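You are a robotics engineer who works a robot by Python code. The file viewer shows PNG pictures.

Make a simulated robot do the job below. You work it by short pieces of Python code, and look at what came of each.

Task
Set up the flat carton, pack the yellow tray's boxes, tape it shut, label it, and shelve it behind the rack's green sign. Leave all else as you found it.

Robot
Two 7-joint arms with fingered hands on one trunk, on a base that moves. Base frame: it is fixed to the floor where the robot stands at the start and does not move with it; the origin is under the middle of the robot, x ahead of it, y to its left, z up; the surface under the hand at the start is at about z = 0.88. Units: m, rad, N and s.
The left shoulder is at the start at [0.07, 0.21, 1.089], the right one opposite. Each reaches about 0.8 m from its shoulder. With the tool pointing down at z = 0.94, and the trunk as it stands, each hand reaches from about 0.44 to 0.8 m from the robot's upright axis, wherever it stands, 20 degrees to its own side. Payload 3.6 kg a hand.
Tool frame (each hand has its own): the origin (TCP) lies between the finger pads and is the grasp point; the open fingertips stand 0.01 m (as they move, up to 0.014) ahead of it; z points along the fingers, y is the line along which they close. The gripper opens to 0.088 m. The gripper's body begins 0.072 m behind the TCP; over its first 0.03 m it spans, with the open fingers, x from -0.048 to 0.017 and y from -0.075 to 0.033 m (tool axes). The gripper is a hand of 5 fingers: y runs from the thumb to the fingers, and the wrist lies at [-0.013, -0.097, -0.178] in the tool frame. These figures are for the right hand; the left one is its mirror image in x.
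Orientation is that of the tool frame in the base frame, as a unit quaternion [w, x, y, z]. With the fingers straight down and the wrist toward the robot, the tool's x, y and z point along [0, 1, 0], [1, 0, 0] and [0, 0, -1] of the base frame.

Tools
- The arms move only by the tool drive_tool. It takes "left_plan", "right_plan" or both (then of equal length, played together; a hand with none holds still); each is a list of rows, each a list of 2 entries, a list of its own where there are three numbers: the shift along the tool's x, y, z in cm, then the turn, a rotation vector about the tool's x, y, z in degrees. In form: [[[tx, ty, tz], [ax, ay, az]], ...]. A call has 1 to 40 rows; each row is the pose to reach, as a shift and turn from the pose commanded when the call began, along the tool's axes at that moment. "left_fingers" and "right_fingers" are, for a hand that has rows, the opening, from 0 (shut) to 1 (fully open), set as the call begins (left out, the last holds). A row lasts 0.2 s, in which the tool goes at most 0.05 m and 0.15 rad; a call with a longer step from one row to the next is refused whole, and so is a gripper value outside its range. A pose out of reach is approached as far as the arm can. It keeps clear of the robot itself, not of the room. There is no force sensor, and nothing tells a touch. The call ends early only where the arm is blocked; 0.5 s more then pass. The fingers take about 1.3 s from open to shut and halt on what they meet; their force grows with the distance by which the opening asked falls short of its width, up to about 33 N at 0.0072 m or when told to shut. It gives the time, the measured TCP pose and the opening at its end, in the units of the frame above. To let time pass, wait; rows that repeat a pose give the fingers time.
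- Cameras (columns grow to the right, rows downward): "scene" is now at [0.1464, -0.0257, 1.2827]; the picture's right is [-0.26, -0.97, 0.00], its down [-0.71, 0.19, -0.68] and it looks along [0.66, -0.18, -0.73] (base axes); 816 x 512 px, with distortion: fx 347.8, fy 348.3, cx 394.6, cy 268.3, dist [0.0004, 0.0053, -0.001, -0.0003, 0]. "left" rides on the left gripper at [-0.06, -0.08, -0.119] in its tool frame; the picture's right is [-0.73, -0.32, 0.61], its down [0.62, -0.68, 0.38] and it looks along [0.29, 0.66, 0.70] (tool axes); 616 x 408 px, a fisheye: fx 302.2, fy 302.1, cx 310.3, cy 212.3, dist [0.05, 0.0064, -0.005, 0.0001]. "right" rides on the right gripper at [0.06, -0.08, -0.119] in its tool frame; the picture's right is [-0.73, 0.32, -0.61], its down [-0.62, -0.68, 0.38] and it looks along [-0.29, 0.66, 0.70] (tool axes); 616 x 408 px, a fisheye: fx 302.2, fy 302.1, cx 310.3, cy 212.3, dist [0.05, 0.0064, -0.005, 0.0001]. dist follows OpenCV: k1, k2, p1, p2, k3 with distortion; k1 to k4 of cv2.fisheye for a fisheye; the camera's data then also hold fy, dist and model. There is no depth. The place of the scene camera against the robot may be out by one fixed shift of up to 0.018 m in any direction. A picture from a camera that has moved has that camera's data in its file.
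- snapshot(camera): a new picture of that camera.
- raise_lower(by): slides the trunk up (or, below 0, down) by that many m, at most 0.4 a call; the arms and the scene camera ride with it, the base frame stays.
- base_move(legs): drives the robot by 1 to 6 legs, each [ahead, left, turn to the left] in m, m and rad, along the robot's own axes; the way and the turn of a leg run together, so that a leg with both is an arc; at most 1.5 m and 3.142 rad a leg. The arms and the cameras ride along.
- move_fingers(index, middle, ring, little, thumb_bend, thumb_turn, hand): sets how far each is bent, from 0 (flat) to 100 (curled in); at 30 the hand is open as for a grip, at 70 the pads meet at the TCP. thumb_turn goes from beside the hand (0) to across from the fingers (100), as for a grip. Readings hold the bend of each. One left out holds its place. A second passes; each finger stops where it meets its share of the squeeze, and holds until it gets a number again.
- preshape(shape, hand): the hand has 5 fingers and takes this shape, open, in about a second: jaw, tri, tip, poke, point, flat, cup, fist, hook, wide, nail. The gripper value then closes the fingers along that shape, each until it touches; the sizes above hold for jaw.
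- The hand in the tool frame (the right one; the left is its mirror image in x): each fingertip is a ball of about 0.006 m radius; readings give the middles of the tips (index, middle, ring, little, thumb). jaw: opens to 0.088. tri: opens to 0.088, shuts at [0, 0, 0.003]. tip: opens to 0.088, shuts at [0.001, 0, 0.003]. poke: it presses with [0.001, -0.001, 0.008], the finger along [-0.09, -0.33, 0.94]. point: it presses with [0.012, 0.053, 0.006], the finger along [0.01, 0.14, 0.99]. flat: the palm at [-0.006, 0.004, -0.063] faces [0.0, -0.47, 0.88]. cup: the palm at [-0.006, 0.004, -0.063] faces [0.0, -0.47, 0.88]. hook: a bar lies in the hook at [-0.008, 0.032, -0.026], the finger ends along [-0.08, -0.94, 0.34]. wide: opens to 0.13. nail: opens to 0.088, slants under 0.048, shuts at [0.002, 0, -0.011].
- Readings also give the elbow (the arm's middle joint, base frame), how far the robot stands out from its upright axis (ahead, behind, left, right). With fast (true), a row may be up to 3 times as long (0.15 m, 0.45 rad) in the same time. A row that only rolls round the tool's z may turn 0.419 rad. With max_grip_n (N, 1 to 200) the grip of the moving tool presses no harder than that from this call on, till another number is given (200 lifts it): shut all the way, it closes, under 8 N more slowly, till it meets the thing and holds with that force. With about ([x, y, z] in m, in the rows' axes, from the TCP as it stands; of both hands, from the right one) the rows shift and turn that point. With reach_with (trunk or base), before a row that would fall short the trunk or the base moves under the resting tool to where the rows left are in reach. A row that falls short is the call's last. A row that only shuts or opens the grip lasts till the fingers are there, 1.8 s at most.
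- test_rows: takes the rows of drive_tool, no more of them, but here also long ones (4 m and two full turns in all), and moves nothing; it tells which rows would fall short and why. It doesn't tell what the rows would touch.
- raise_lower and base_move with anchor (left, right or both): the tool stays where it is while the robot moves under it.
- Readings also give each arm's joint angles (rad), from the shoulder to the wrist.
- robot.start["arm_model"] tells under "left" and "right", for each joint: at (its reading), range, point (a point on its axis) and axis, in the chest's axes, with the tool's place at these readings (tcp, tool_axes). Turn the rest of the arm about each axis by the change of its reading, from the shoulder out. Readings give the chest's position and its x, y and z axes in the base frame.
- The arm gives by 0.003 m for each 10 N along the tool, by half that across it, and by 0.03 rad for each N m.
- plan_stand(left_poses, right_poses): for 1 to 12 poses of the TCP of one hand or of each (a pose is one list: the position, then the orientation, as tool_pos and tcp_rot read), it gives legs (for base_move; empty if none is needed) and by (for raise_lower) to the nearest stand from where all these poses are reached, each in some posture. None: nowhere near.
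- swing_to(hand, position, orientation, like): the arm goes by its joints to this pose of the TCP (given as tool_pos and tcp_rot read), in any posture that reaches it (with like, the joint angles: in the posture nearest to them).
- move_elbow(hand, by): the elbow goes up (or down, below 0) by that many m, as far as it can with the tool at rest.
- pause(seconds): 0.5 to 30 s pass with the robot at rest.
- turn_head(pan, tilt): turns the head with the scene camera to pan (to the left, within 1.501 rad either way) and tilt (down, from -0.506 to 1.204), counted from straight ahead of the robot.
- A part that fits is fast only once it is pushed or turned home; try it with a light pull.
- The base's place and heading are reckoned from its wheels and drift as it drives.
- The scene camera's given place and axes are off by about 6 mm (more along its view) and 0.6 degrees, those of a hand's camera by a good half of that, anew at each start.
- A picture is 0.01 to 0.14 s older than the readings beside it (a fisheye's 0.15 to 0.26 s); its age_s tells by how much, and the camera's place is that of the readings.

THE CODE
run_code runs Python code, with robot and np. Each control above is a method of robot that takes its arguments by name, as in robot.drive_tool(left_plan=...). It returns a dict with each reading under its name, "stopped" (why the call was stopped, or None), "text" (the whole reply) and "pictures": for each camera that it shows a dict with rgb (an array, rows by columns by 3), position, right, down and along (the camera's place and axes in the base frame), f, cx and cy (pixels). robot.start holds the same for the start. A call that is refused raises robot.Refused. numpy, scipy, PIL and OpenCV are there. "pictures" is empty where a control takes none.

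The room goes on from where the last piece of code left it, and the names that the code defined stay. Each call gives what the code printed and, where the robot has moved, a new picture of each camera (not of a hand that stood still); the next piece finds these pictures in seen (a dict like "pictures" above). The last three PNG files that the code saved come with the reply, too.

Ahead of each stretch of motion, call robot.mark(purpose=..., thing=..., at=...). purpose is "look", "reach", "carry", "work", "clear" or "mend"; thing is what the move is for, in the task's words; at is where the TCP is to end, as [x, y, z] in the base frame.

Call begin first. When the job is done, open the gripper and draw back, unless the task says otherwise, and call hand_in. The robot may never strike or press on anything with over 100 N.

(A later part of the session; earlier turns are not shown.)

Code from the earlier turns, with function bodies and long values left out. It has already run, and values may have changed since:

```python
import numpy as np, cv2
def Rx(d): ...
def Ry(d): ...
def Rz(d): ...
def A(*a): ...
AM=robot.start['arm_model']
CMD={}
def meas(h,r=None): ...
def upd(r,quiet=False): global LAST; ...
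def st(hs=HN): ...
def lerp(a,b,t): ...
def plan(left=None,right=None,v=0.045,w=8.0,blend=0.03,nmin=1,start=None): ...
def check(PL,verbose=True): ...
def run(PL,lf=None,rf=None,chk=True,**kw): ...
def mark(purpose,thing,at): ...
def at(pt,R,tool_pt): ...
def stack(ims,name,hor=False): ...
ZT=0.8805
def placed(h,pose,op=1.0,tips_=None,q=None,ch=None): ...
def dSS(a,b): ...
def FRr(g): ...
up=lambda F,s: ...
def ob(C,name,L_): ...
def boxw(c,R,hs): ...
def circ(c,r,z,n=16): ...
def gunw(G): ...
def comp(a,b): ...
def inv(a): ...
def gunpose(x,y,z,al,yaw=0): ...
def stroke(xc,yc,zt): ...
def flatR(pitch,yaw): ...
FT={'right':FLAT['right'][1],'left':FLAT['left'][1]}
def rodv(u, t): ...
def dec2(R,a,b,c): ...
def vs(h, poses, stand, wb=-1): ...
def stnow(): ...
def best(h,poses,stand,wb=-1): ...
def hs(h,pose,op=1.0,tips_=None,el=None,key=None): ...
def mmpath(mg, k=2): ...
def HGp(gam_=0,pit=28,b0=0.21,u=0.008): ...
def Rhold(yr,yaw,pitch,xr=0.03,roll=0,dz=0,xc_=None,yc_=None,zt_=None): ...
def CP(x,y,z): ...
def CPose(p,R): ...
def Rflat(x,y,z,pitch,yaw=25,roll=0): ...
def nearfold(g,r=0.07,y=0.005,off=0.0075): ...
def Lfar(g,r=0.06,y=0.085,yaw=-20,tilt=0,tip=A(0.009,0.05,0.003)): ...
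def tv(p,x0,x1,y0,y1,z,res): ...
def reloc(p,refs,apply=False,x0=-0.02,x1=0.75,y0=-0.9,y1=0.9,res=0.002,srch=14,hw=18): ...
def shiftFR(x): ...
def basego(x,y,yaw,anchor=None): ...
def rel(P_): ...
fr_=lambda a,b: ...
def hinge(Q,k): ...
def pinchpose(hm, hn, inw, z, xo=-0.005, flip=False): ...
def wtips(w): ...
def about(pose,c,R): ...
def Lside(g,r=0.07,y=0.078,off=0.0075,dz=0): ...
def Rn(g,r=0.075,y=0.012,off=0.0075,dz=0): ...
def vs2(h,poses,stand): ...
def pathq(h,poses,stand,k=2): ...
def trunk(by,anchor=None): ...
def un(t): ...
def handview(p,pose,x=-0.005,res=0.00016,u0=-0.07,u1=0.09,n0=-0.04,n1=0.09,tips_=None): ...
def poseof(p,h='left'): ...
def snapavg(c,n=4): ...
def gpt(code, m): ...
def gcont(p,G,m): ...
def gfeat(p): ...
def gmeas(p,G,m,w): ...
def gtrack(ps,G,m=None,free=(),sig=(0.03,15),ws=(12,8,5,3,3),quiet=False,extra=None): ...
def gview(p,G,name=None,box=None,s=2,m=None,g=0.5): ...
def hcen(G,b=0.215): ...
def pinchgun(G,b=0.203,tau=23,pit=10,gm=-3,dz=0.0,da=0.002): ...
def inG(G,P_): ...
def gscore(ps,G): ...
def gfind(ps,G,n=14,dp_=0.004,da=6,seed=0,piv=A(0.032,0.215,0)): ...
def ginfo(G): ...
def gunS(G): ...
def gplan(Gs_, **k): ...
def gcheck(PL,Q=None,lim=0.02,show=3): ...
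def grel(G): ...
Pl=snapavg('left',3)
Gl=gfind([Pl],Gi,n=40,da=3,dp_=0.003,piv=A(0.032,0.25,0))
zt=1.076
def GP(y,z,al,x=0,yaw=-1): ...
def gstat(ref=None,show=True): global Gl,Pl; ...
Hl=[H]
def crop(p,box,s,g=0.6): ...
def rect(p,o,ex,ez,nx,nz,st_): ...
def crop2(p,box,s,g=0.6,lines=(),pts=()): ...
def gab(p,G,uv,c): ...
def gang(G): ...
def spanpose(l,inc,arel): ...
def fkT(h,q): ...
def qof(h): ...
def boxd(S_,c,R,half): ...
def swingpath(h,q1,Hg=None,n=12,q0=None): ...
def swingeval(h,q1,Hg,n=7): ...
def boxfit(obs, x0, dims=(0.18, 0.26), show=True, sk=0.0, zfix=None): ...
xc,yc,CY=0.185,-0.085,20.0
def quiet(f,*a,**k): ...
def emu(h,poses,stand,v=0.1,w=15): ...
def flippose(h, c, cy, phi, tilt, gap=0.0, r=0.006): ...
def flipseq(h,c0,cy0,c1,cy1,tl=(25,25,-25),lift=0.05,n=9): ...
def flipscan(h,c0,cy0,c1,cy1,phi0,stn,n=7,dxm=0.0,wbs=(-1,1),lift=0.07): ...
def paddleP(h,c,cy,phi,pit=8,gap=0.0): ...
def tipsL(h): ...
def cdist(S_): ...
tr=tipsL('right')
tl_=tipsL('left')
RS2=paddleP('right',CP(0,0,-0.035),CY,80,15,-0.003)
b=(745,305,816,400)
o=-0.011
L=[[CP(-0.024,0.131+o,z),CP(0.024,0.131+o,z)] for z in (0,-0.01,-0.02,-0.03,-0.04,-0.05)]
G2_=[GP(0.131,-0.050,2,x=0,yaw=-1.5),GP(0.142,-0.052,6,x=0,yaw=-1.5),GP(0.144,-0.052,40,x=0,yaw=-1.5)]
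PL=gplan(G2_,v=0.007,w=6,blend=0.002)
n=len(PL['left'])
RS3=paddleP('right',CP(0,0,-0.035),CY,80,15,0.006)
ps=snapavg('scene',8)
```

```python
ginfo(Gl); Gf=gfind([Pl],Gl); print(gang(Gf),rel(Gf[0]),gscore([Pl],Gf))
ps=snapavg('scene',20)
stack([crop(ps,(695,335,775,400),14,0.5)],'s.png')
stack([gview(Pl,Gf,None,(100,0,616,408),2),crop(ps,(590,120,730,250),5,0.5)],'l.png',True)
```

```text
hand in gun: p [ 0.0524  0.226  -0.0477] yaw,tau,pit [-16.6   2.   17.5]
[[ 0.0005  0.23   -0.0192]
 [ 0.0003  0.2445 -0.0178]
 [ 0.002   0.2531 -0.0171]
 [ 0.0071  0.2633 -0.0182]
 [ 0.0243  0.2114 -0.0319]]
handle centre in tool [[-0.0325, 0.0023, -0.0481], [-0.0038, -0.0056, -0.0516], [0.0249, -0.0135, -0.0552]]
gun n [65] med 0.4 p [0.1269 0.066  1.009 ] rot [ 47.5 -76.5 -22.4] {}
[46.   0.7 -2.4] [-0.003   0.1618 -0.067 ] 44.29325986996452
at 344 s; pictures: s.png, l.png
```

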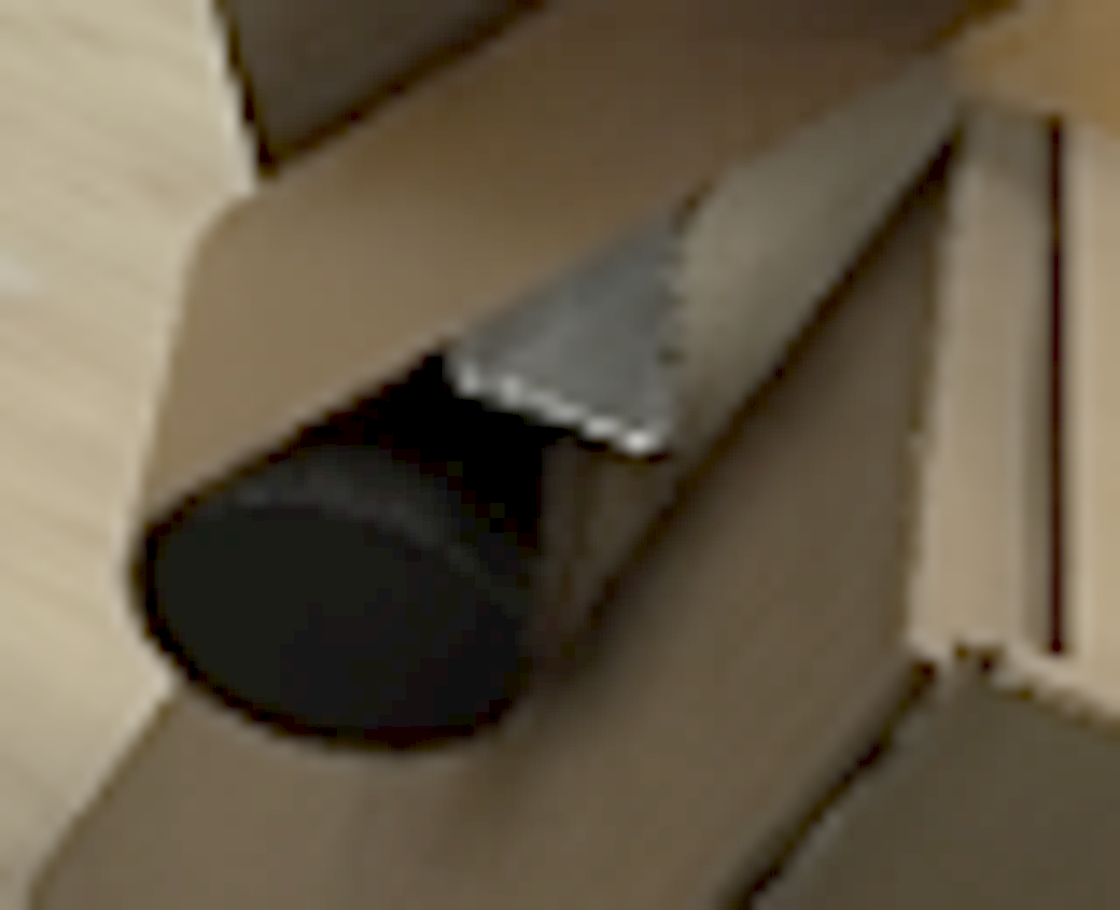

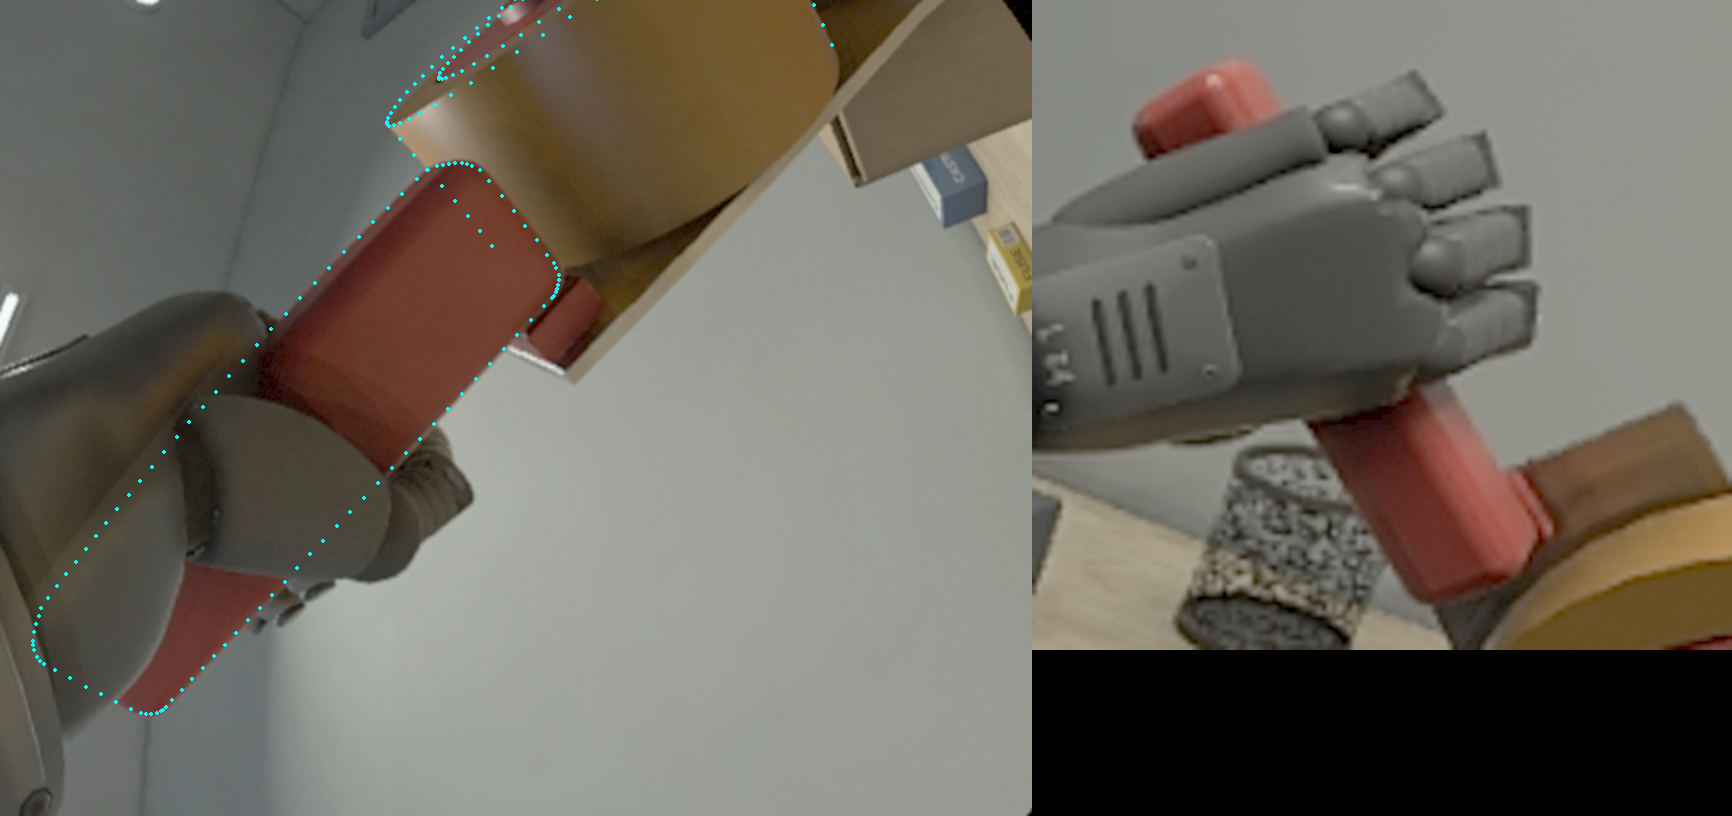

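```python
H=comp(inv(Gl),CMD['left'])
PL=gplan([GP(0.183,-0.064,46,x=-0.002,yaw=-2)],v=0.008,w=6,blend=0.002)
mark('clear','tape gun',PL['left'][-1][0])
run(PL); gstat(); print(gang(Gl))
ps=snapavg('scene',8)
stack([crop(ps,(660,260,816,430),6,0.5)],'s.png')
```

```text
cmd [-0.002  0.183 -0.064] arm [-0.0027  0.1822 -0.0647] seen [-0.004   0.1853 -0.0637] wrist deg [-0.   0.2 -0.2] grip deg [0.  0.3 0.2] score 45
[46.   0.5 -2. ]
at 345 s; pictures: scene, left, s.png
```

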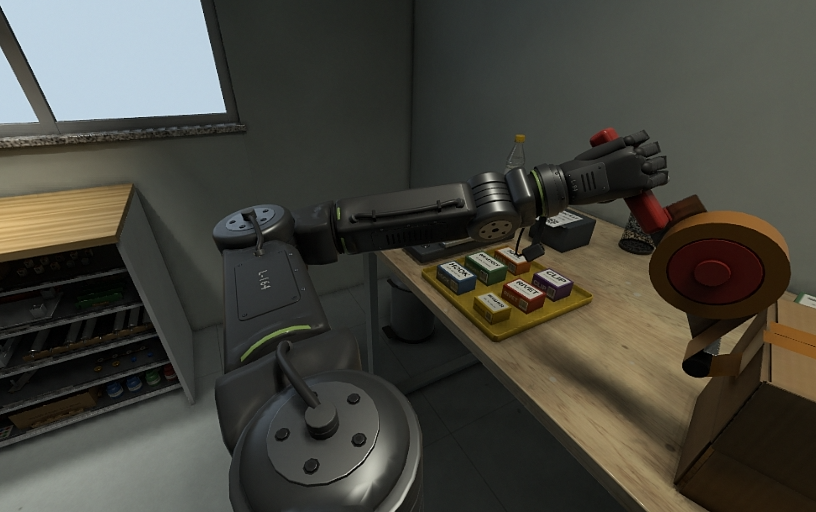

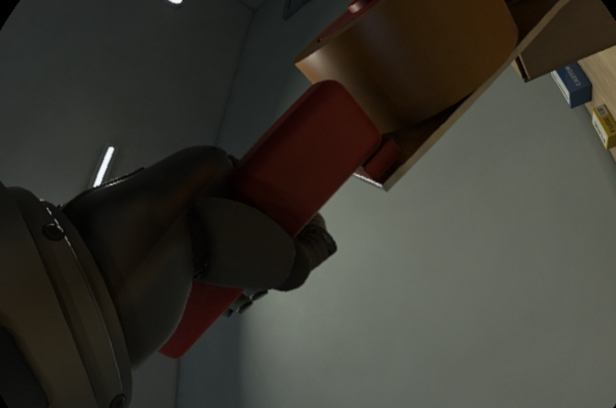

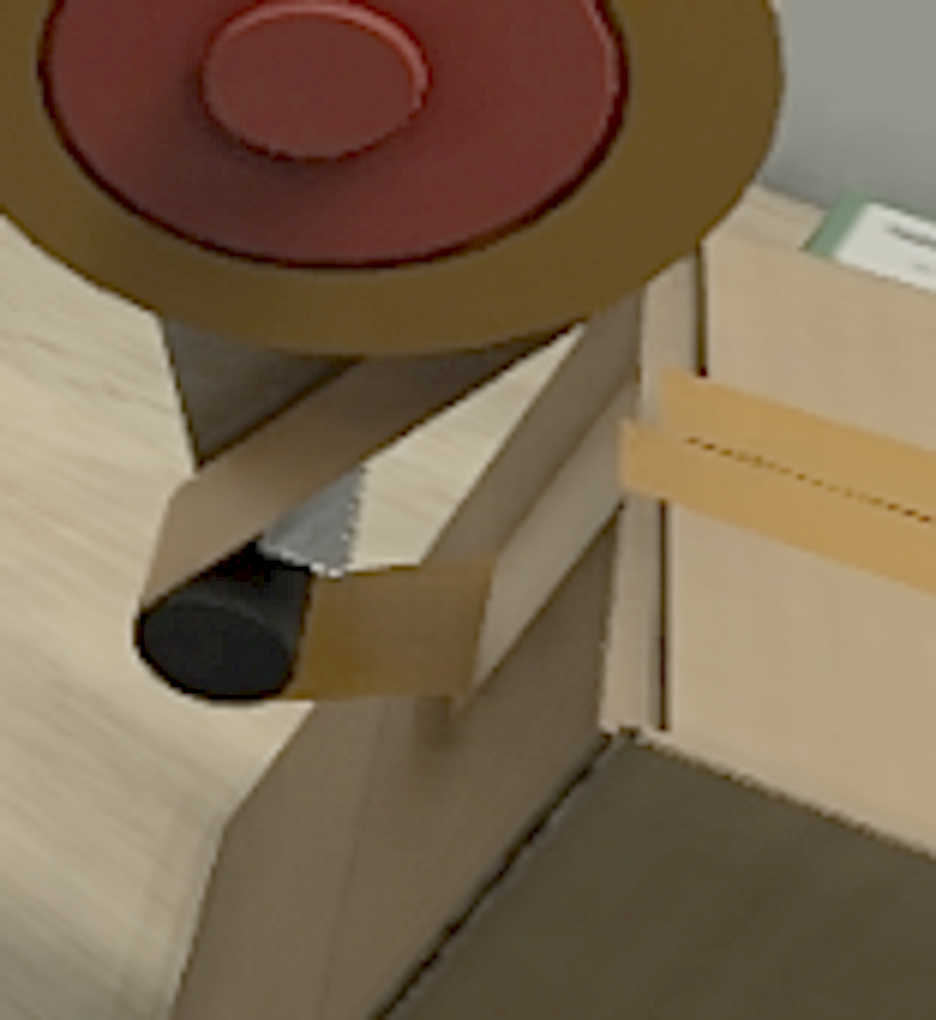

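```python
pr=snapavg('right',4)
stack([crop(pr,(130,80,400,400),4,0.5)],'r.png')
```

```text
at 345 s; pictures: r.png
```

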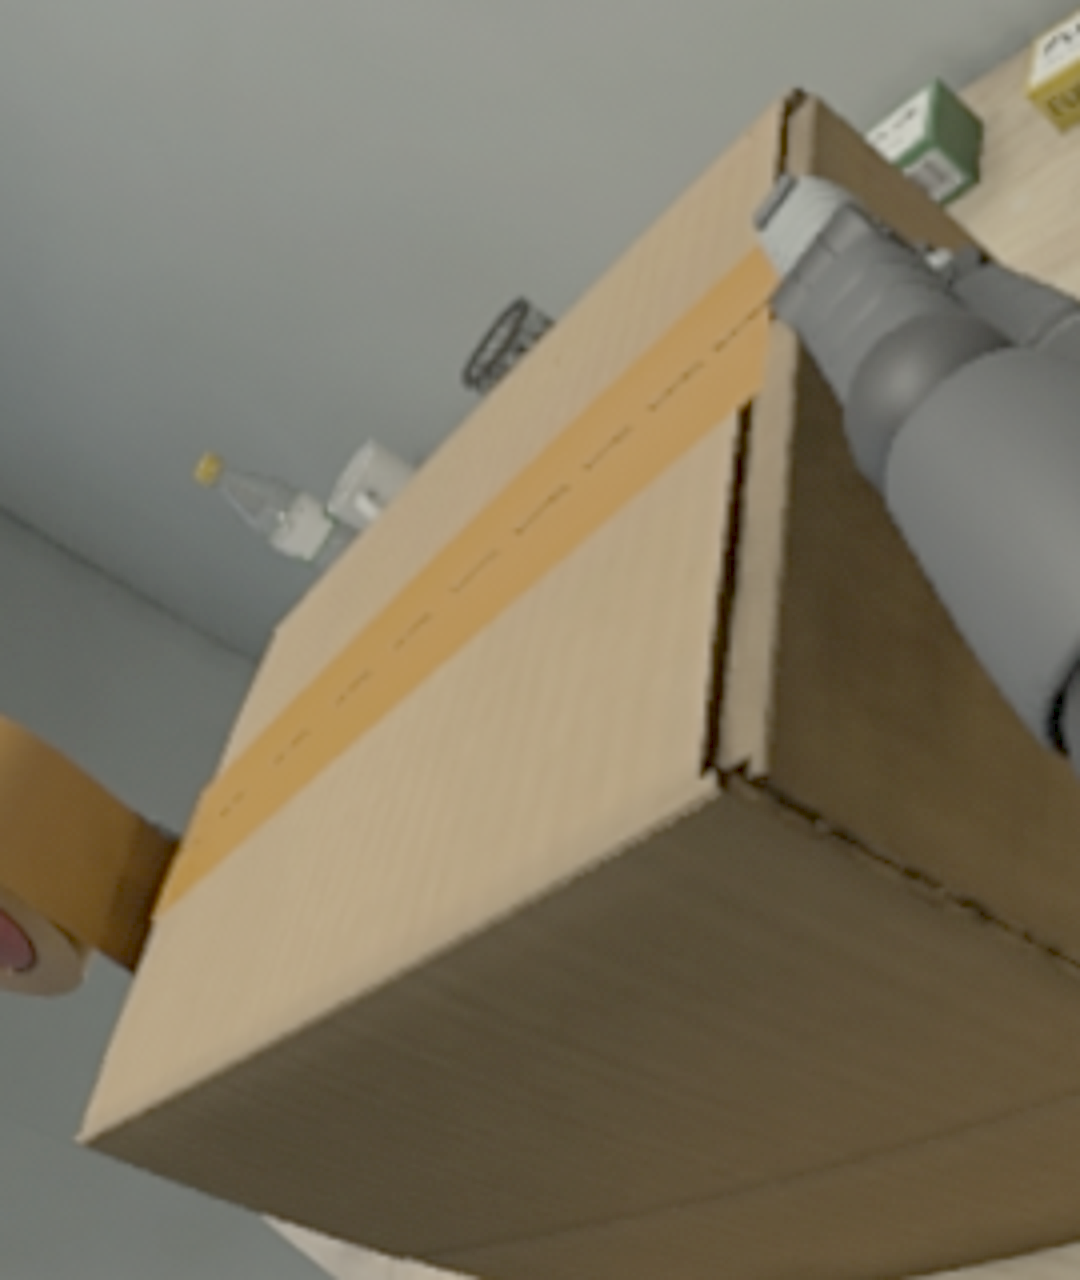

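```python
obs=[(pr,(-1,-1,1.074),(315.8,277)),(pr,(1,-1,1.074),(330.3,101.5)),(pr,(-1,1,1.074),(149,364)),(pr,(1,1,1.074),(198.8,236.5))]
x=boxfit(obs,(0.19,-0.06,20),sk=-2)
x=boxfit(obs,(0.19,-0.06,20),dims=(0.183,0.263),sk=-2)
xc,yc,CY=x[:3]
print(rel(Gl[0]))
```

```text
[ 0.1764 -0.0834 18.2484  0.2635] res [-0.1  0.2 -0.5 -1.3  0.3 -0.4 -0.4  0.9  1.1]
[ 0.1774 -0.0811 18.1635  0.6546] res [ 0.   0.3 -1.1 -1.8 -0.2 -0.4 -0.7  0.4  1.3]
[-0.0039  0.1789 -0.0637]
at 345 s; pictures: none, as the robot has not moved
```

```python
H=comp(inv(Gl),CMD['left'])
RH_=lambda z=-0.02,y=0.02,x=-0.01:Rflat(x,y,z,10,18)
for al in (180,170,160):
    P_=comp(GP(-0.1425,-0.03,al),H); print(al,'wrist',rel(P_[0]+P_[1]@AM['left']['wt']),'cam',rel(P_[0]+P_[1]@A(-0.06,-0.08,-0.119)),'tcp',rel(P_[0]))
res_=[]
for sx in(-0.34,-0.40,-0.455):
 for sy in (-0.09,-0.17,-0.25):
  for syaw in(-30,-15,0):
   for cz in(1.12,1.27,1.38):
    stn=(sx,sy,syaw,cz); Ps=[comp(GP(y,z,al),H) for y,z,al in((-0.16,-0.045,175),(-0.135,-0.01,175),(-0.1,0.1,140))]
    q_,m_,e_,_=best('left',Ps,stn,-1); q2_,m2_,e2_,_=best('left',Ps,stn,1)
    qr_,mr_,er_,_=best('right',[RH_()],stn)
    d=dSS(hs('left',Ps[0],0.0,None,e_[0]),hs('right',RH_(),1.0,tr,er_[0]))
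    res_.append((m_.min().round(2),m2_.min().round(2),mr_[0].round(2),d,stn,q_[0].round(2)))
res_.sort(key=lambda r:-min(r[0],r[2]))
for r in res_[:14]: print(r)
print([r for r in res_ if r[4][:3]==(-0.455,-0.09,-15)])
```

```text
180 wrist [-0.0967 -0.4222  0.0521] cam [-0.0466 -0.3424  0.0405] tcp [ 0.0434 -0.3669 -0.0838]
170 wrist [-0.0964 -0.4037  0.0997] cam [-0.0463 -0.3271  0.0743] tcp [ 0.0433 -0.3728 -0.0441]
160 wrist [-0.0959 -0.3772  0.1434] cam [-0.046  -0.3062  0.1049] tcp [ 0.0433 -0.3718 -0.0041]
(np.float64(0.12), np.float64(0.12), np.float64(0.08), (0.033, 'forearm', 'forearm'), (-0.34, -0.25, -30, 1.27), array([ 1.52, -0.11, -2.37,  0.52,  1.6 , -1.28, -1.62]))
(np.float64(0.03), np.float64(0.03), np.float64(0.05), (-0.002, 'forearm', 'forearm'), (-0.34, -0.25, -30, 1.12), array([ 1.9 , -0.08, -2.49,  0.75,  1.87, -1.38, -1.68]))
(np.float64(-0.54), np.float64(-0.54), np.float64(-0.01), (-0.038, 'forearm', 'forearm'), (-0.4, -0.25, -30, 1.12), array([ 1.45, -0.3 ,  0.48,  0.33, -1.14, -1.53, -2.26]))
(np.float64(-0.69), np.float64(-0.69), np.float64(0.07), (-0.0, 'forearm', 'forearm'), (-0.34, -0.25, -30, 1.38), array([ 1.  , -0.35,  0.48,  0.33, -1.28, -1.21, -1.96]))
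(np.float64(-0.88), np.float64(-0.88), np.float64(-0.01), (-0.044, 'forearm', 'forearm'), (-0.4, -0.25, -30, 1.27), array([ 1.2 , -0.29,  0.48,  0.33, -1.19, -1.33, -2.13]))
(np.float64(-0.91), np.float64(-0.91), np.float64(0.32), (-0.055, 'forearm', 'forearm'), (-0.34, -0.25, -15, 1.12), array([ 1.43, -0.62,  0.43,  0.33, -1.14, -1.57, -2.21]))
(np.float64(-0.98), np.float64(-0.98), np.float64(0.3), (-0.041, 'forearm', 'forearm'), (-0.34, -0.17, -30, 1.12), array([ 1.44, -0.45,  0.46,  0.33, -1.16, -1.62, -2.14]))
(np.float64(-1.24), np.float64(-1.24), np.float64(0.33), (-0.066, 'forearm', 'forearm'), (-0.34, -0.25, -15, 1.27), array([ 1.16, -0.6 ,  0.43,  0.33, -1.27, -1.36, -2.08]))
(np.float64(-1.32), np.float64(-1.32), np.float64(0.32), (-0.047, 'forearm', 'forearm'), (-0.34, -0.17, -30, 1.27), array([ 1.19, -0.45,  0.46,  0.33, -1.24, -1.42, -2.  ]))
(np.float64(-1.58), np.float64(-1.58), np.float64(-0.12), (-0.054, 'forearm', 'forearm'), (-0.455, -0.25, -30, 1.12), array([ 1.45, -0.24,  0.49,  0.33, -1.13, -1.5 , -2.31]))
(np.float64(-1.68), np.float64(-1.68), np.float64(-0.04), (-0.014, 'forearm', 'forearm'), (-0.4, -0.25, -30, 1.38), array([ 1.04, -0.28,  0.49,  0.33, -1.24, -1.19, -2.03]))
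(np.float64(-1.9), np.float64(-1.9), np.float64(-0.14), (-0.064, 'forearm', 'forearm'), (-0.455, -0.25, -30, 1.27), array([ 1.22, -0.24,  0.49,  0.33, -1.17, -1.31, -2.18]))
(np.float64(-1.96), np.float64(-1.96), np.float64(0.23), (-0.057, 'forearm', 'forearm'), (-0.4, -0.17, -30, 1.12), array([ 1.44, -0.39,  0.47,  0.33, -1.15, -1.58, -2.19]))
(np.float64(-1.98), np.float64(-1.98), np.float64(0.29), (-0.061, 'forearm', 'forearm'), (-0.4, -0.25, -15, 1.12), array([ 1.43, -0.55,  0.44,  0.33, -1.13, -1.53, -2.26]))
[(np.float64(-5.79), np.float64(-5.79), np.float64(0.71), (-0.048, 'forearm', 'forearm'), (-0.455, -0.09, -15, 1.12), array([ 1.41, -0.65,  0.42,  0.33, -1.15, -1.58, -2.18])), (np.float64(-6.05), np.float64(-6.05), np.float64(0.69), (-0.059, 'forearm', 'forearm'), (-0.455, -0.09, -15, 1.27), array([ 1.2 , -0.64,  0.42,  0.33, -1.25, -1.42, -2.08])), (np.float64(-6.66), np.float64(-6.66), np.float64(0.61), (-0.022, 'forearm', 'forearm'), (-0.455, -0.09, -15, 1.38), array([ 1.06, -0.63,  0.42,  0.33, -1.33, -1.3 , -2.01]))]
at 345 s; pictures: none, as the robot has not moved
```

```python
def gsupport(R,n):
    # farthest point of roller and plate foot along n (gun turned by R), from the roller's middle
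    P_=np.array([[0.0115*np.cos(t),0.0115*np.sin(t),c] for t in np.linspace(0,2*np.pi,24,endpoint=False) for c in(-0.029,0.025)])@R.T
    d=P_@n; return P_[d>d.max()-0.0015].mean(0)
def spin(c,yaw,wall,gy,al=35,gap=0.0,z=-0.035,rp=18,ryaw=None,inset=0.025):
    # counter-clockwise couple; wall 'L': long walls, 'E': end walls; yaw = yaw of the carton
    if wall=='L': pl_=A(0.0915,0.131-inset,0); nl=A(-1,0,0)
    else: pl_=A(0.0915-inset,-0.131,0); nl=A(0,1,0)
    R_=Rz(yaw); c=A(c[0],c[1],zt+z); RG=Rz(gy)@Rx(al)@Ry(-90); n=R_@nl
    G_=(c+R_@pl_-n*gap-gsupport(RG,n),RG)
    Rr_=paddleP('right',A(0,0,0),ryaw,85,rp)[1]
    return G_,at(c-R_@pl_+n*(gap+0.006),Rr_,FT['right'])
def spinseq(c0,c1,y0,y1,wall,n=5,**k):
    out=[]
    for t in np.linspace(0,1,n):
        out.append(spin(np.array(c0)+(np.array(c1)-c0)*t,y0+(y1-y0)*t,wall,gy=8+10*t,ryaw=5+12*t,**k))
    return out
cA=A(xc,yc); cB=A(0.15,-0.06)
S1_=spinseq(cA,cB,CY,CY+90,'L'); S2_=spinseq(cB,cB,CY+90,CY+180,'E')
for G_,R_ in S1_+S2_: print(G_[0].round(3),(R_[0]+R_[1]@FT['right']).round(3))
res_=[]
for sx in(-0.36,-0.41,-0.455):
 for sy in (-0.09,-0.15,-0.21):
  for syaw in(-15,0,12):
   for cz in(1.12,1.25):
    stn=(sx,sy,syaw,cz)
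    ml=best('left',[comp(G_,H) for G_,_ in S1_+S2_],stn,1)[1].min(); mr_=best('right',[R_ for _,R_ in S1_+S2_],stn,-1)[1].min()
    Gp=(A(cB[0],cB[1],zt)+Rz(18)@A(0,0.14,-0.04),Rz(17)@Ry(-90)); mp=best('left',[comp(Gp,H)],stn,1)[1][0]
    res_.append((round(min(ml,mr_,mp),2),round(ml,2),round(mr_,2),round(mp,2),stn))
res_.sort(key=lambda r:-r[0])
for r in res_[:12]: print(r)
print([r for r in res_ if r[4][:3]==(-0.455,-0.09,-15)])
```

```text
[0.255 0.06  1.041] [ 0.118 -0.212  1.041]
[0.194 0.079 1.041] [ 0.166 -0.22   1.041]
[0.132 0.075 1.041] [ 0.214 -0.205  1.041]
[0.079 0.051 1.041] [ 0.255 -0.171  1.041]
[0.015 0.004 1.041] [ 0.281 -0.12   1.041]
[0.277 0.056 1.041] [ 0.041 -0.166  1.041]
[0.229 0.091 1.041] [ 0.089 -0.2    1.041]
[0.172 0.103 1.041] [ 0.147 -0.212  1.041]
[0.115 0.093 1.041] [ 0.206 -0.202  1.041]
[0.041 0.054 1.041] [ 0.256 -0.169  1.041]
(np.float64(0.29), np.float64(0.29), np.float64(0.34), np.float64(0.31), (-0.41, -0.21, -15, 1.25))
(np.float64(0.21), np.float64(0.22), np.float64(0.21), np.float64(0.29), (-0.36, -0.21, -15, 1.25))
(np.float64(0.18), np.float64(0.18), np.float64(0.25), np.float64(0.68), (-0.455, -0.21, -15, 1.12))
(np.float64(0.16), np.float64(0.16), np.float64(0.23), np.float64(0.52), (-0.455, -0.09, 0, 1.25))
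(np.float64(0.13), np.float64(0.2), np.float64(0.13), np.float64(0.69), (-0.41, -0.21, -15, 1.12))
(np.float64(0.12), np.float64(0.15), np.float64(0.12), np.float64(0.45), (-0.41, -0.15, 0, 1.25))
(np.float64(0.11), np.float64(0.11), np.float64(0.22), np.float64(0.74), (-0.455, -0.15, -15, 1.12))
(np.float64(0.1), np.float64(0.1), np.float64(0.28), np.float64(0.41), (-0.41, -0.15, -15, 1.25))
(np.float64(0.09), np.float64(0.09), np.float64(0.18), np.float64(0.35), (-0.41, -0.21, 0, 1.25))
(np.float64(0.07), np.float64(0.21), np.float64(0.07), np.float64(0.35), (-0.36, -0.21, 0, 1.25))
(np.float64(0.06), np.float64(0.06), np.float64(0.12), np.float64(0.5), (-0.455, -0.09, -15, 1.25))
(np.float64(0.03), np.float64(0.03), np.float64(0.14), np.float64(0.38), (-0.36, -0.15, -15, 1.25))
[(np.float64(0.06), np.float64(0.06), np.float64(0.12), np.float64(0.5), (-0.455, -0.09, -15, 1.25)), (np.float64(-0.04), np.float64(-0.04), np.float64(0.2), np.float64(0.58), (-0.455, -0.09, -15, 1.12))]
at 345 s; pictures: none, as the robot has not moved
```

```python
for h,Ps,wb in(('left',[comp(G_,H) for G_,_ in S1_+S2_],1),('right',[R_ for _,R_ in S1_+S2_],-1)):
    q_,m_,e_,w_=best(h,Ps,stnow(),wb)
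    for a,b,c in zip(q_,m_,w_): print(h,a.round(2),b.round(2),c.round(2))
    PL_=plan(**{h:Ps},v=0.1,w=15,blend=0.0); check(PL_)
```

```text
left [ 0.78  1.14 -0.32  1.29 -0.07  0.55  0.32] 0.87 [0.13 0.32 1.13]
left [ 0.32  1.    0.35  1.61 -0.71  0.51  0.83] 0.9 [0.05 0.34 1.13]
left [ 0.3   0.67  0.7   1.92 -1.38  0.75  1.36] 0.59 [-0.02  0.33  1.13]
left [ 0.38  0.42  0.86  2.21 -1.67  1.    1.58] 0.31 [-0.08  0.29  1.13]
left [ 0.63  0.08  0.99  2.55 -1.9   1.45  1.7 ] -0.04 [-0.16  0.24  1.13]
left [ 0.94  1.1  -0.47  1.16 -0.06  0.59  0.29] 0.83 [0.15 0.32 1.13]
left [ 0.47  1.19 -0.01  1.41 -0.1   0.51  0.36] 0.9 [0.09 0.35 1.13]
left [ 0.23  0.91  0.56  1.7  -0.96  0.58  1.03] 0.82 [0.02 0.35 1.13]
left [ 0.33  0.59  0.83  1.99 -1.49  0.88  1.43] 0.53 [-0.05  0.34  1.13]
left [ 0.43  0.32  0.99  2.36 -1.73  1.19  1.67] 0.15 [-0.13  0.29  1.13]
12 rows: every row is in reach
right [ 0.57  0.39 -0.48  2.    1.21 -0.8   1.28] 0.51 [-0.08 -0.36  1.06]
right [ 0.83  0.52 -0.74  1.75  1.59 -0.59  1.07] 0.76 [-0.02 -0.38  1.06]
right [ 1.04  0.46 -0.94  1.46  1.97 -0.55  0.75] 0.8 [ 0.03 -0.37  1.06]
right [ 1.14  0.29 -1.    1.17  2.15 -0.62  0.53] 0.62 [ 0.08 -0.35  1.06]
right [ 1.23  0.1  -1.03  0.89  2.27 -0.69  0.37] 0.5 [ 0.12 -0.3   1.06]
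right [ 0.35  0.27 -0.45  2.32  0.92 -0.96  1.44] 0.19 [-0.16 -0.31  1.06]
right [ 0.47  0.3  -0.37  2.09  1.21 -0.95  1.22] 0.43 [-0.1  -0.36  1.06]
right [ 0.81  0.54 -0.73  1.79  1.65 -0.62  1.03] 0.72 [-0.03 -0.38  1.06]
right [ 1.04  0.47 -0.94  1.46  2.05 -0.6   0.68] 0.81 [ 0.03 -0.38  1.06]
right [ 1.11  0.23 -0.86  1.09  2.08 -0.76  0.5 ] 0.62 [ 0.09 -0.35  1.06]
10 rows: every row is in reach
at 345 s; pictures: scene
```

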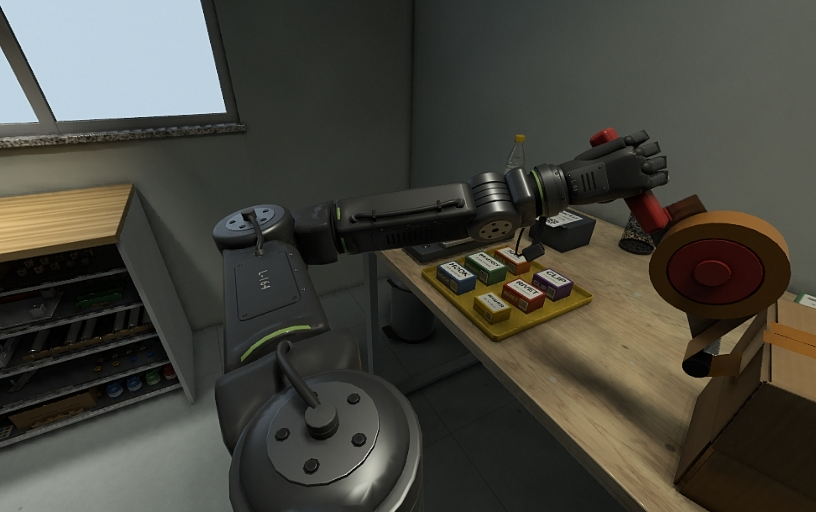

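```python
mark('look','carton',meas('left')[0])
r=robot.turn_head(pan=0.45,tilt=0.5); upd(r)
ps=snapavg('scene',6); pl=snapavg('left',3); pr=snapavg('right',3)
Gs=gtrack([ps],Gl,ws=(10,6,3,3)); Gr=gtrack([pr],Gl,ws=(8,5,3,3),sig=(0.02,2))
for G_ in(Gl,Gs,Gr): print(rel(G_[0]),gang(G_))
Bw=[[CP(sx*0.0915,sy*0.1315,0) for sx,sy in((1,1),(1,-1),(-1,-1),(-1,1),(1,1))]]+[[CP(sx*0.0915,sy*0.1315,0),CP(sx*0.0915,sy*0.1315,-0.195)] for sx,sy in((-1,1),(-1,-1))]
stack([crop2(ps,(200,150,640,460),3,0.6,Bw,[Gl[0]+Gl[1]@A(0,0,0.025)])],'s.png')
```

```text
gun n [210] med 0.41 p [0.1174 0.0806 1.0171] rot [ 49.1 -75.7 -21.3] {}
gun n [66] med 0.44 p [0.1153 0.0794 1.0153] rot [ 48.1 -74.8 -23.3] {}
[-0.0039  0.1789 -0.0637] [46.   0.5 -0.2]
[-0.0065  0.1723 -0.0589] [46.5  0.5  1.3]
[-0.0089  0.1718 -0.0607] [47.4  1.9 -0.1]
at 347 s; pictures: scene, s.png
```

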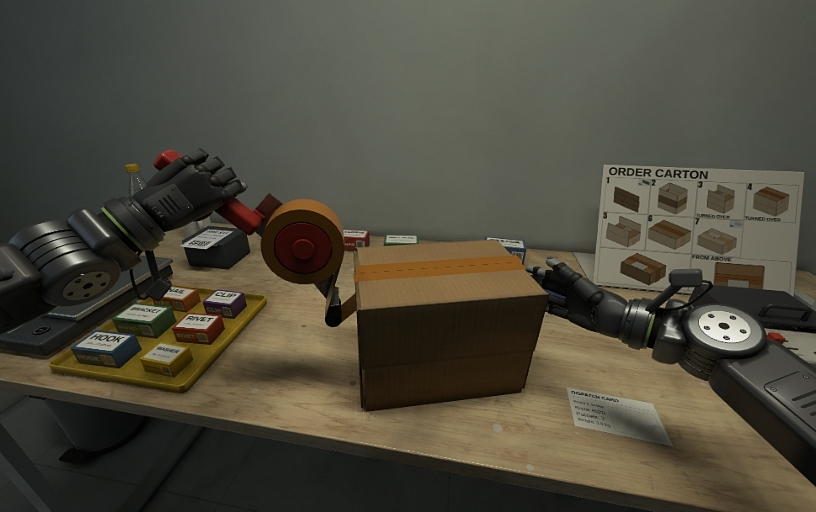

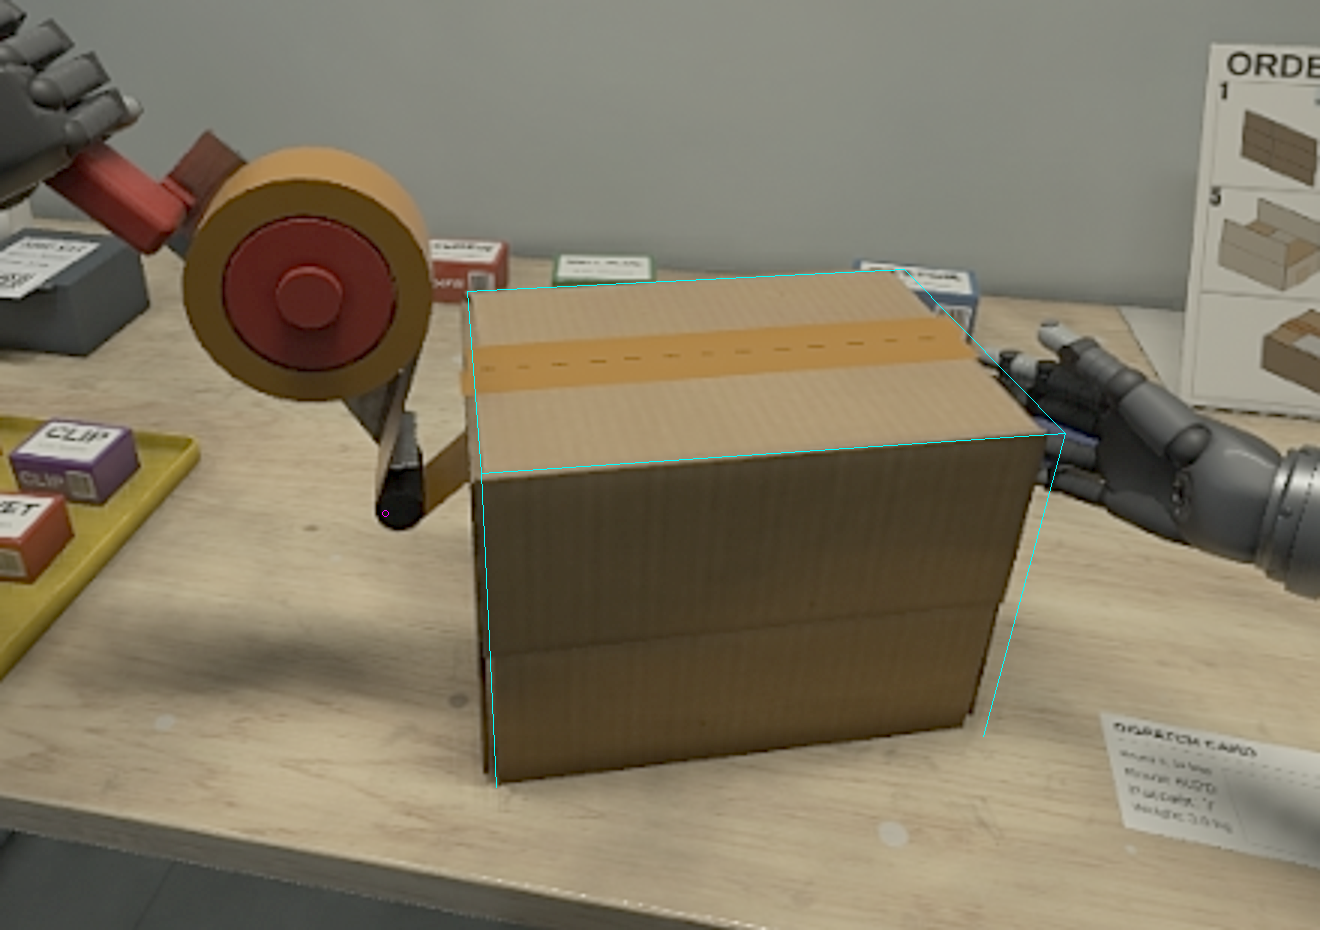

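```python
def uvz(b,s,pts): return [(b[0]+(u)/s-0.5,b[1]+(v)/s-0.5) for u,v in pts]
U=uvz((200,150),3,[(463,292),(905,270),(1046,436),(471,480),(487,782),(972,725)])
obs=[(ps,s_,u) for s_,u in zip([(1,1,1.075),(1,-1,1.075),(-1,-1,1.075),(-1,1,1.075),(-1,1,ZT),(-1,-1,ZT)],U)]
x=boxfit(obs,(0.18,-0.07,18),dims=(0.183,0.263)); xc,yc,CY=x[:3]
H=comp(inv(Gs),CMD['left']); Hl[0]=comp(inv(Gl),meas('left'))
def spinseq(c0,c1,y0,y1,wall,n=7,**k):
    return [spin(np.array(c0)+(np.array(c1)-c0)*t,y0+(y1-y0)*t,wall,gy=8+5*t,ryaw=8+8*t,**k) for t in np.linspace(0,1,n)]
cA=A(xc,yc); cB=A(0.175,-0.06)
S1_=spinseq(cA,cB,CY,CY+90,'L'); pre=spin(cA,CY,'L',8,ryaw=8,gap=0.012)
Lp_=[GP(0.26,-0.01,40,x=0.03,yaw=-3),GP(0.27,0.0,36,x=0.10,yaw=-8),GP(0.19,-0.03,35,x=0.14,yaw=-10),pre[0]]
Rp_=[paddleP('right',CP(-0.06,0,-0.035),CY,82,16,0.022),paddleP('right',CP(-0.115,0,-0.035),CY-5,85,18,0.015),pre[1]]
PL=gplan(Lp_,v=0.04,w=6,blend=0.02); n=len(PL['left']); PL['right']=plan(right=Rp_,nmin=n,blend=0.015)['right']
print(n,len(PL['right']),check(PL))
for a,b in zip(PL['left'],PL['right']): print(cdist(np.vstack([placed('left',a,0,tl_),gunS(comp(a,inv(H)))])),cdist(placed('right',b,1,tr)),round(np.linalg.norm(comp(a,inv(H))[0]-CP(0,0.131,-0.05)),3))
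```

```text
[ 0.1796 -0.0774 18.7424 -1.8954] res [ 1.1 -0.2 -1.6 -0.6  1.1 -1.9 -0.5 -2.   0.1  1.5 -0.4  2.2 -0.9]
11 rows: every row is in reach
11 11 True
(0.044, 'gun', 1.014) (0.011, 'middle', 1.003) 0.055
(0.07, 'gun', 1.029) (0.013, 'middle', 1.003) 0.084
(0.1, 'gun', 1.045) (0.015, 'middle', 1.003) 0.119
(0.119, 'gun', 1.057) (0.016, 'middle', 1.002) 0.146
(0.123, 'gun', 1.062) (0.015, 'middle', 1.002) 0.166
(0.11, 'gun', 1.057) (0.013, 'middle', 1.002) 0.168
(0.082, 'gun', 1.046) (0.022, 'middle', 1.001) 0.157
(0.056, 'gun', 1.035) (0.027, 'middle', 1.001) 0.15
(0.026, 'gun', 1.032) (0.02, 'middle', 1.001) 0.138
(0.015, 'gun', 1.03) (0.015, 'middle', 1.001) 0.133
(0.013, 'gun', 1.029) (0.013, 'middle', 1.001) 0.132
at 347 s; pictures: scene
```

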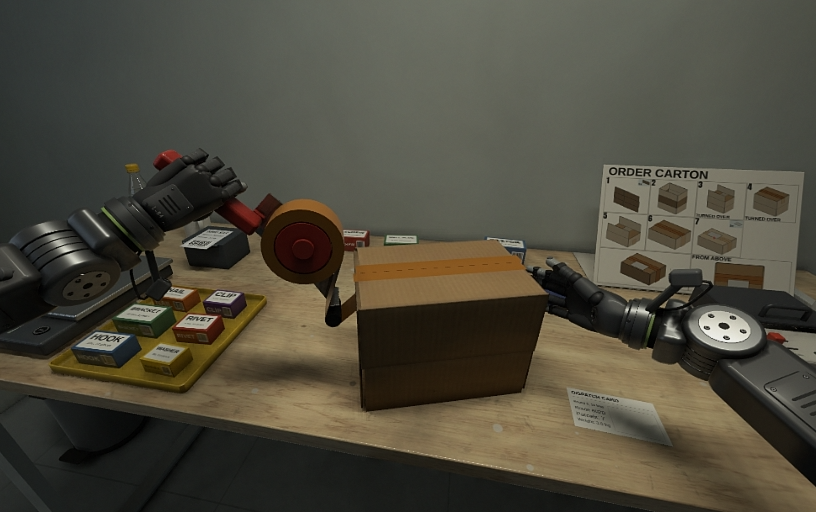

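```python
mark('reach','carton',PL['right'][-1][0])
run(PL); gstat(); st()
ps=snapavg('scene',4)
stack([crop2(ps,(200,150,640,460),3,0.6)],'s.png')
```

```text
cmd [ 0.1296  0.1097 -0.0354] arm [ 0.1298  0.111  -0.0365] seen [ 0.1299  0.1175 -0.044 ] wrist deg [ 0.3  0.2 -0. ] grip deg [0.8 2.4 0.4] score 46
left p [0.2987 0.2326 1.2052] err mm [ 0.7  0.6 -0.6] deg [ 0.2  0.3 -0. ] w 0.0182 bend [90.0, 92.0, 90.0, 88.0, 81.0, 86.0] 
   q [1.257, 1.265, -1.077, 1.129, 0.496, 0.716, 0.002] elbow [-0.149  0.34   1.098]
right p [ 0.0226 -0.192   1.0551] err mm [-0.4  2.3 -2.4] deg [ 1.1 -1.1  0.2] w 0.0002 bend [0.0, 0.0, 2.0, 0.0, 70.0, 0.0] 
   q [1.318, 0.855, -1.494, 2.011, 2.047, -0.005, 0.949] elbow [-0.286 -0.573  1.065]
chest [-0.4522 -0.0924  1.1172] t 350.6
at 351 s; pictures: scene, right, left, s.png
```

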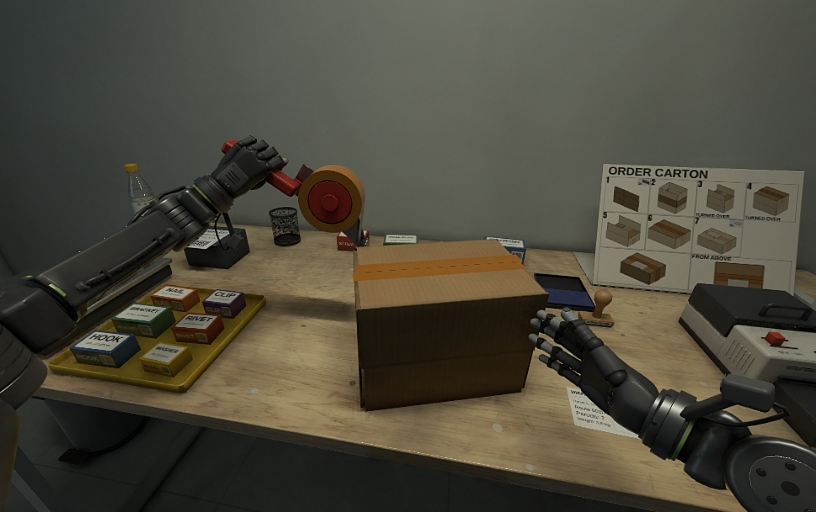

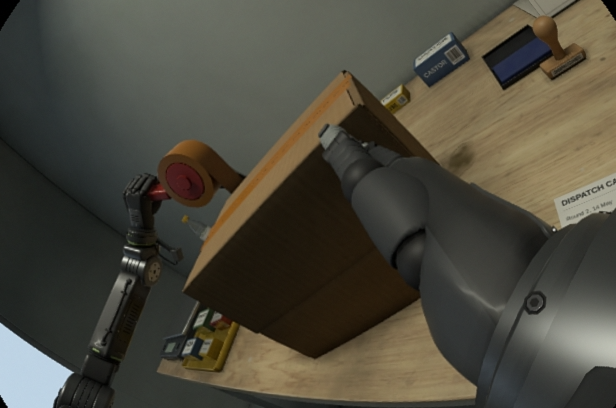

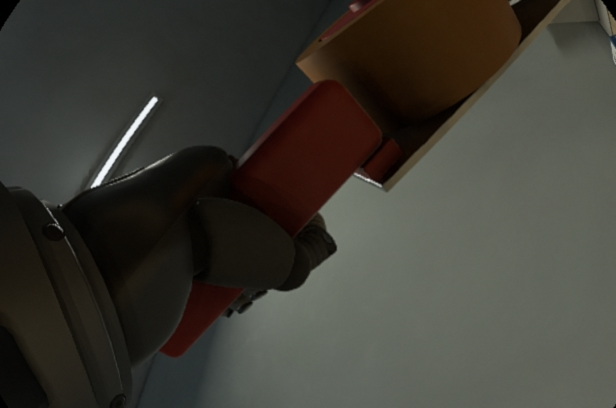

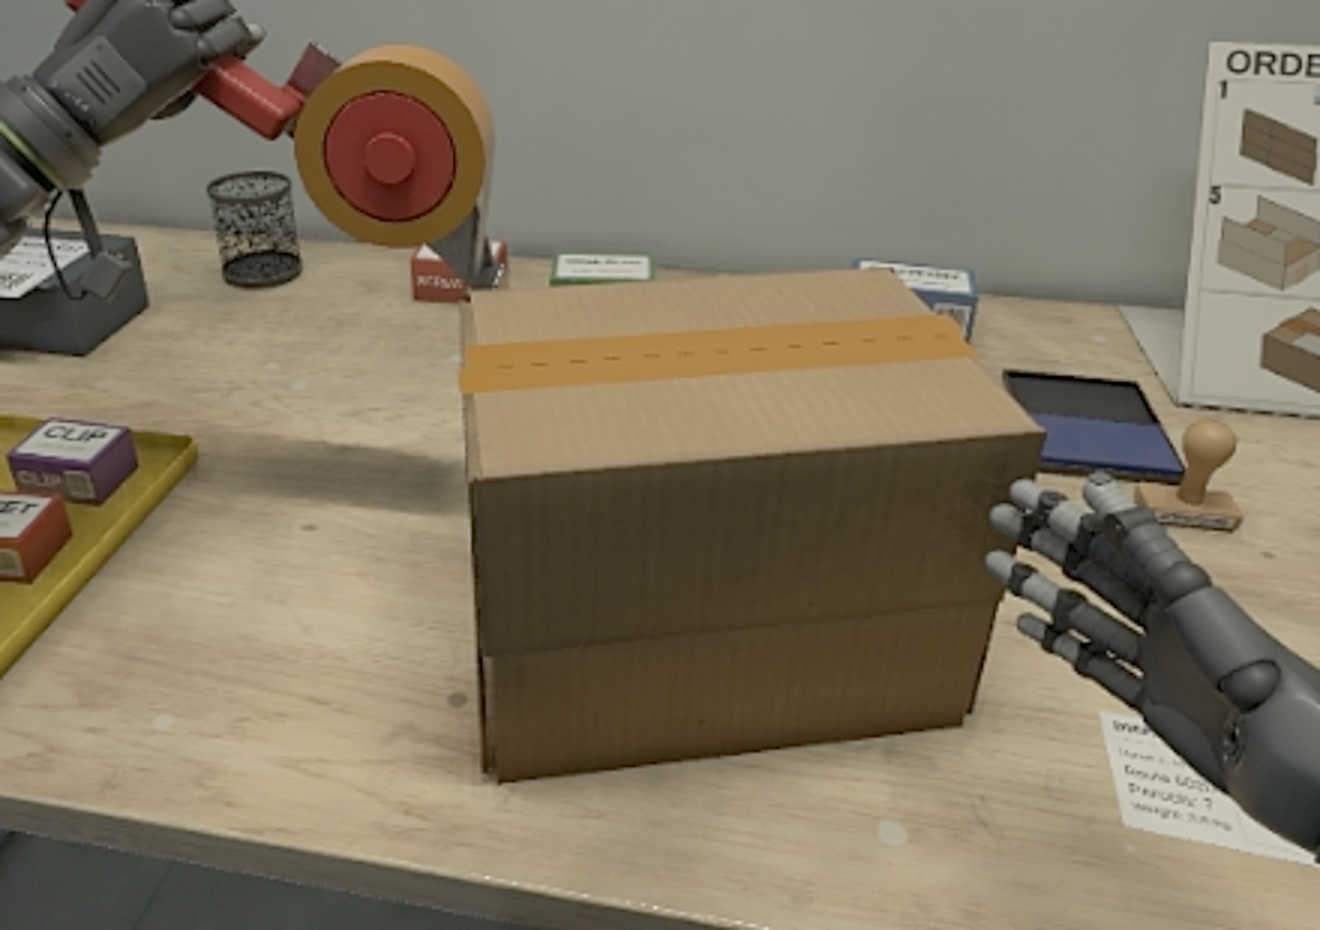

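```python
def spinplan(S_,v=0.022):
    Ls=[comp(G_,H) for G_,_ in S_]; Rs=[R_ for _,R_ in S_]; out={'left':[],'right':[]}
    pl_,pr_=CMD['left'],CMD['right']
    for a,b in zip(Ls,Rs):
        k=int(np.ceil(max(np.linalg.norm(a[0]-pl_[0])/v,np.linalg.norm(b[0]-pr_[0])/v,1e-6)))
        out['left']+=[lerp(pl_,a,(i+1)/k) for i in range(k)]; out['right']+=[lerp(pr_,b,(i+1)/k) for i in range(k)]; pl_,pr_=a,b
    return out
S1_=spinseq(cA,cB,CY,CY+90,'L',n=13,inset=0.033,gap=0.001)
PL=spinplan(S1_,0.024); print(len(PL['left']),check(PL))
mark('work','carton',PL['right'][-1][0])
run(PL); st()
ps=snapavg('scene',4)
xc,yc,CY=cB[0],cB[1],CY+90
def cwire(z0=0,z1=-0.195): return [[CP(sx*0.0915,sy*0.1315,z0) for sx,sy in((1,1),(1,-1),(-1,-1),(-1,1),(1,1))]]+[[CP(sx*0.0915,sy*0.1315,z0),CP(sx*0.0915,sy*0.1315,z1)] for sx,sy in((-1,1),(-1,-1),(1,1),(1,-1))]
stack([crop2(ps,(200,150,640,460),3,0.6,cwire())],'s.png')
```

```text
16 rows: every row is in reach
16 True
left p [0.0372 0.1659 1.2058] err mm [-1.  -0.3  0.1] deg [0.4 0.4 0.2] w 0.0183 bend [90.0, 92.0, 91.0, 88.0, 81.0, 86.0] 
   q [1.159, 2.133, -1.278, 2.421, 1.578, 0.723, -1.019] elbow [-0.385  0.391  1.184]
right p [ 0.2103 -0.1129  1.0592] err mm [-0.5  2.5  1.7] deg [ 0.9 -1.2  0.2] w 0.0002 bend [0.0, 0.0, 1.0, 0.0, 70.0, 0.0] 
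   q [1.229, 0.014, -0.942, 0.759, 2.243, -0.731, 0.297] elbow [-0.153 -0.373  1.034]
chest [-0.4531 -0.0905  1.1202] t 354.5
at 354 s; pictures: scene, right, left, s.png
```

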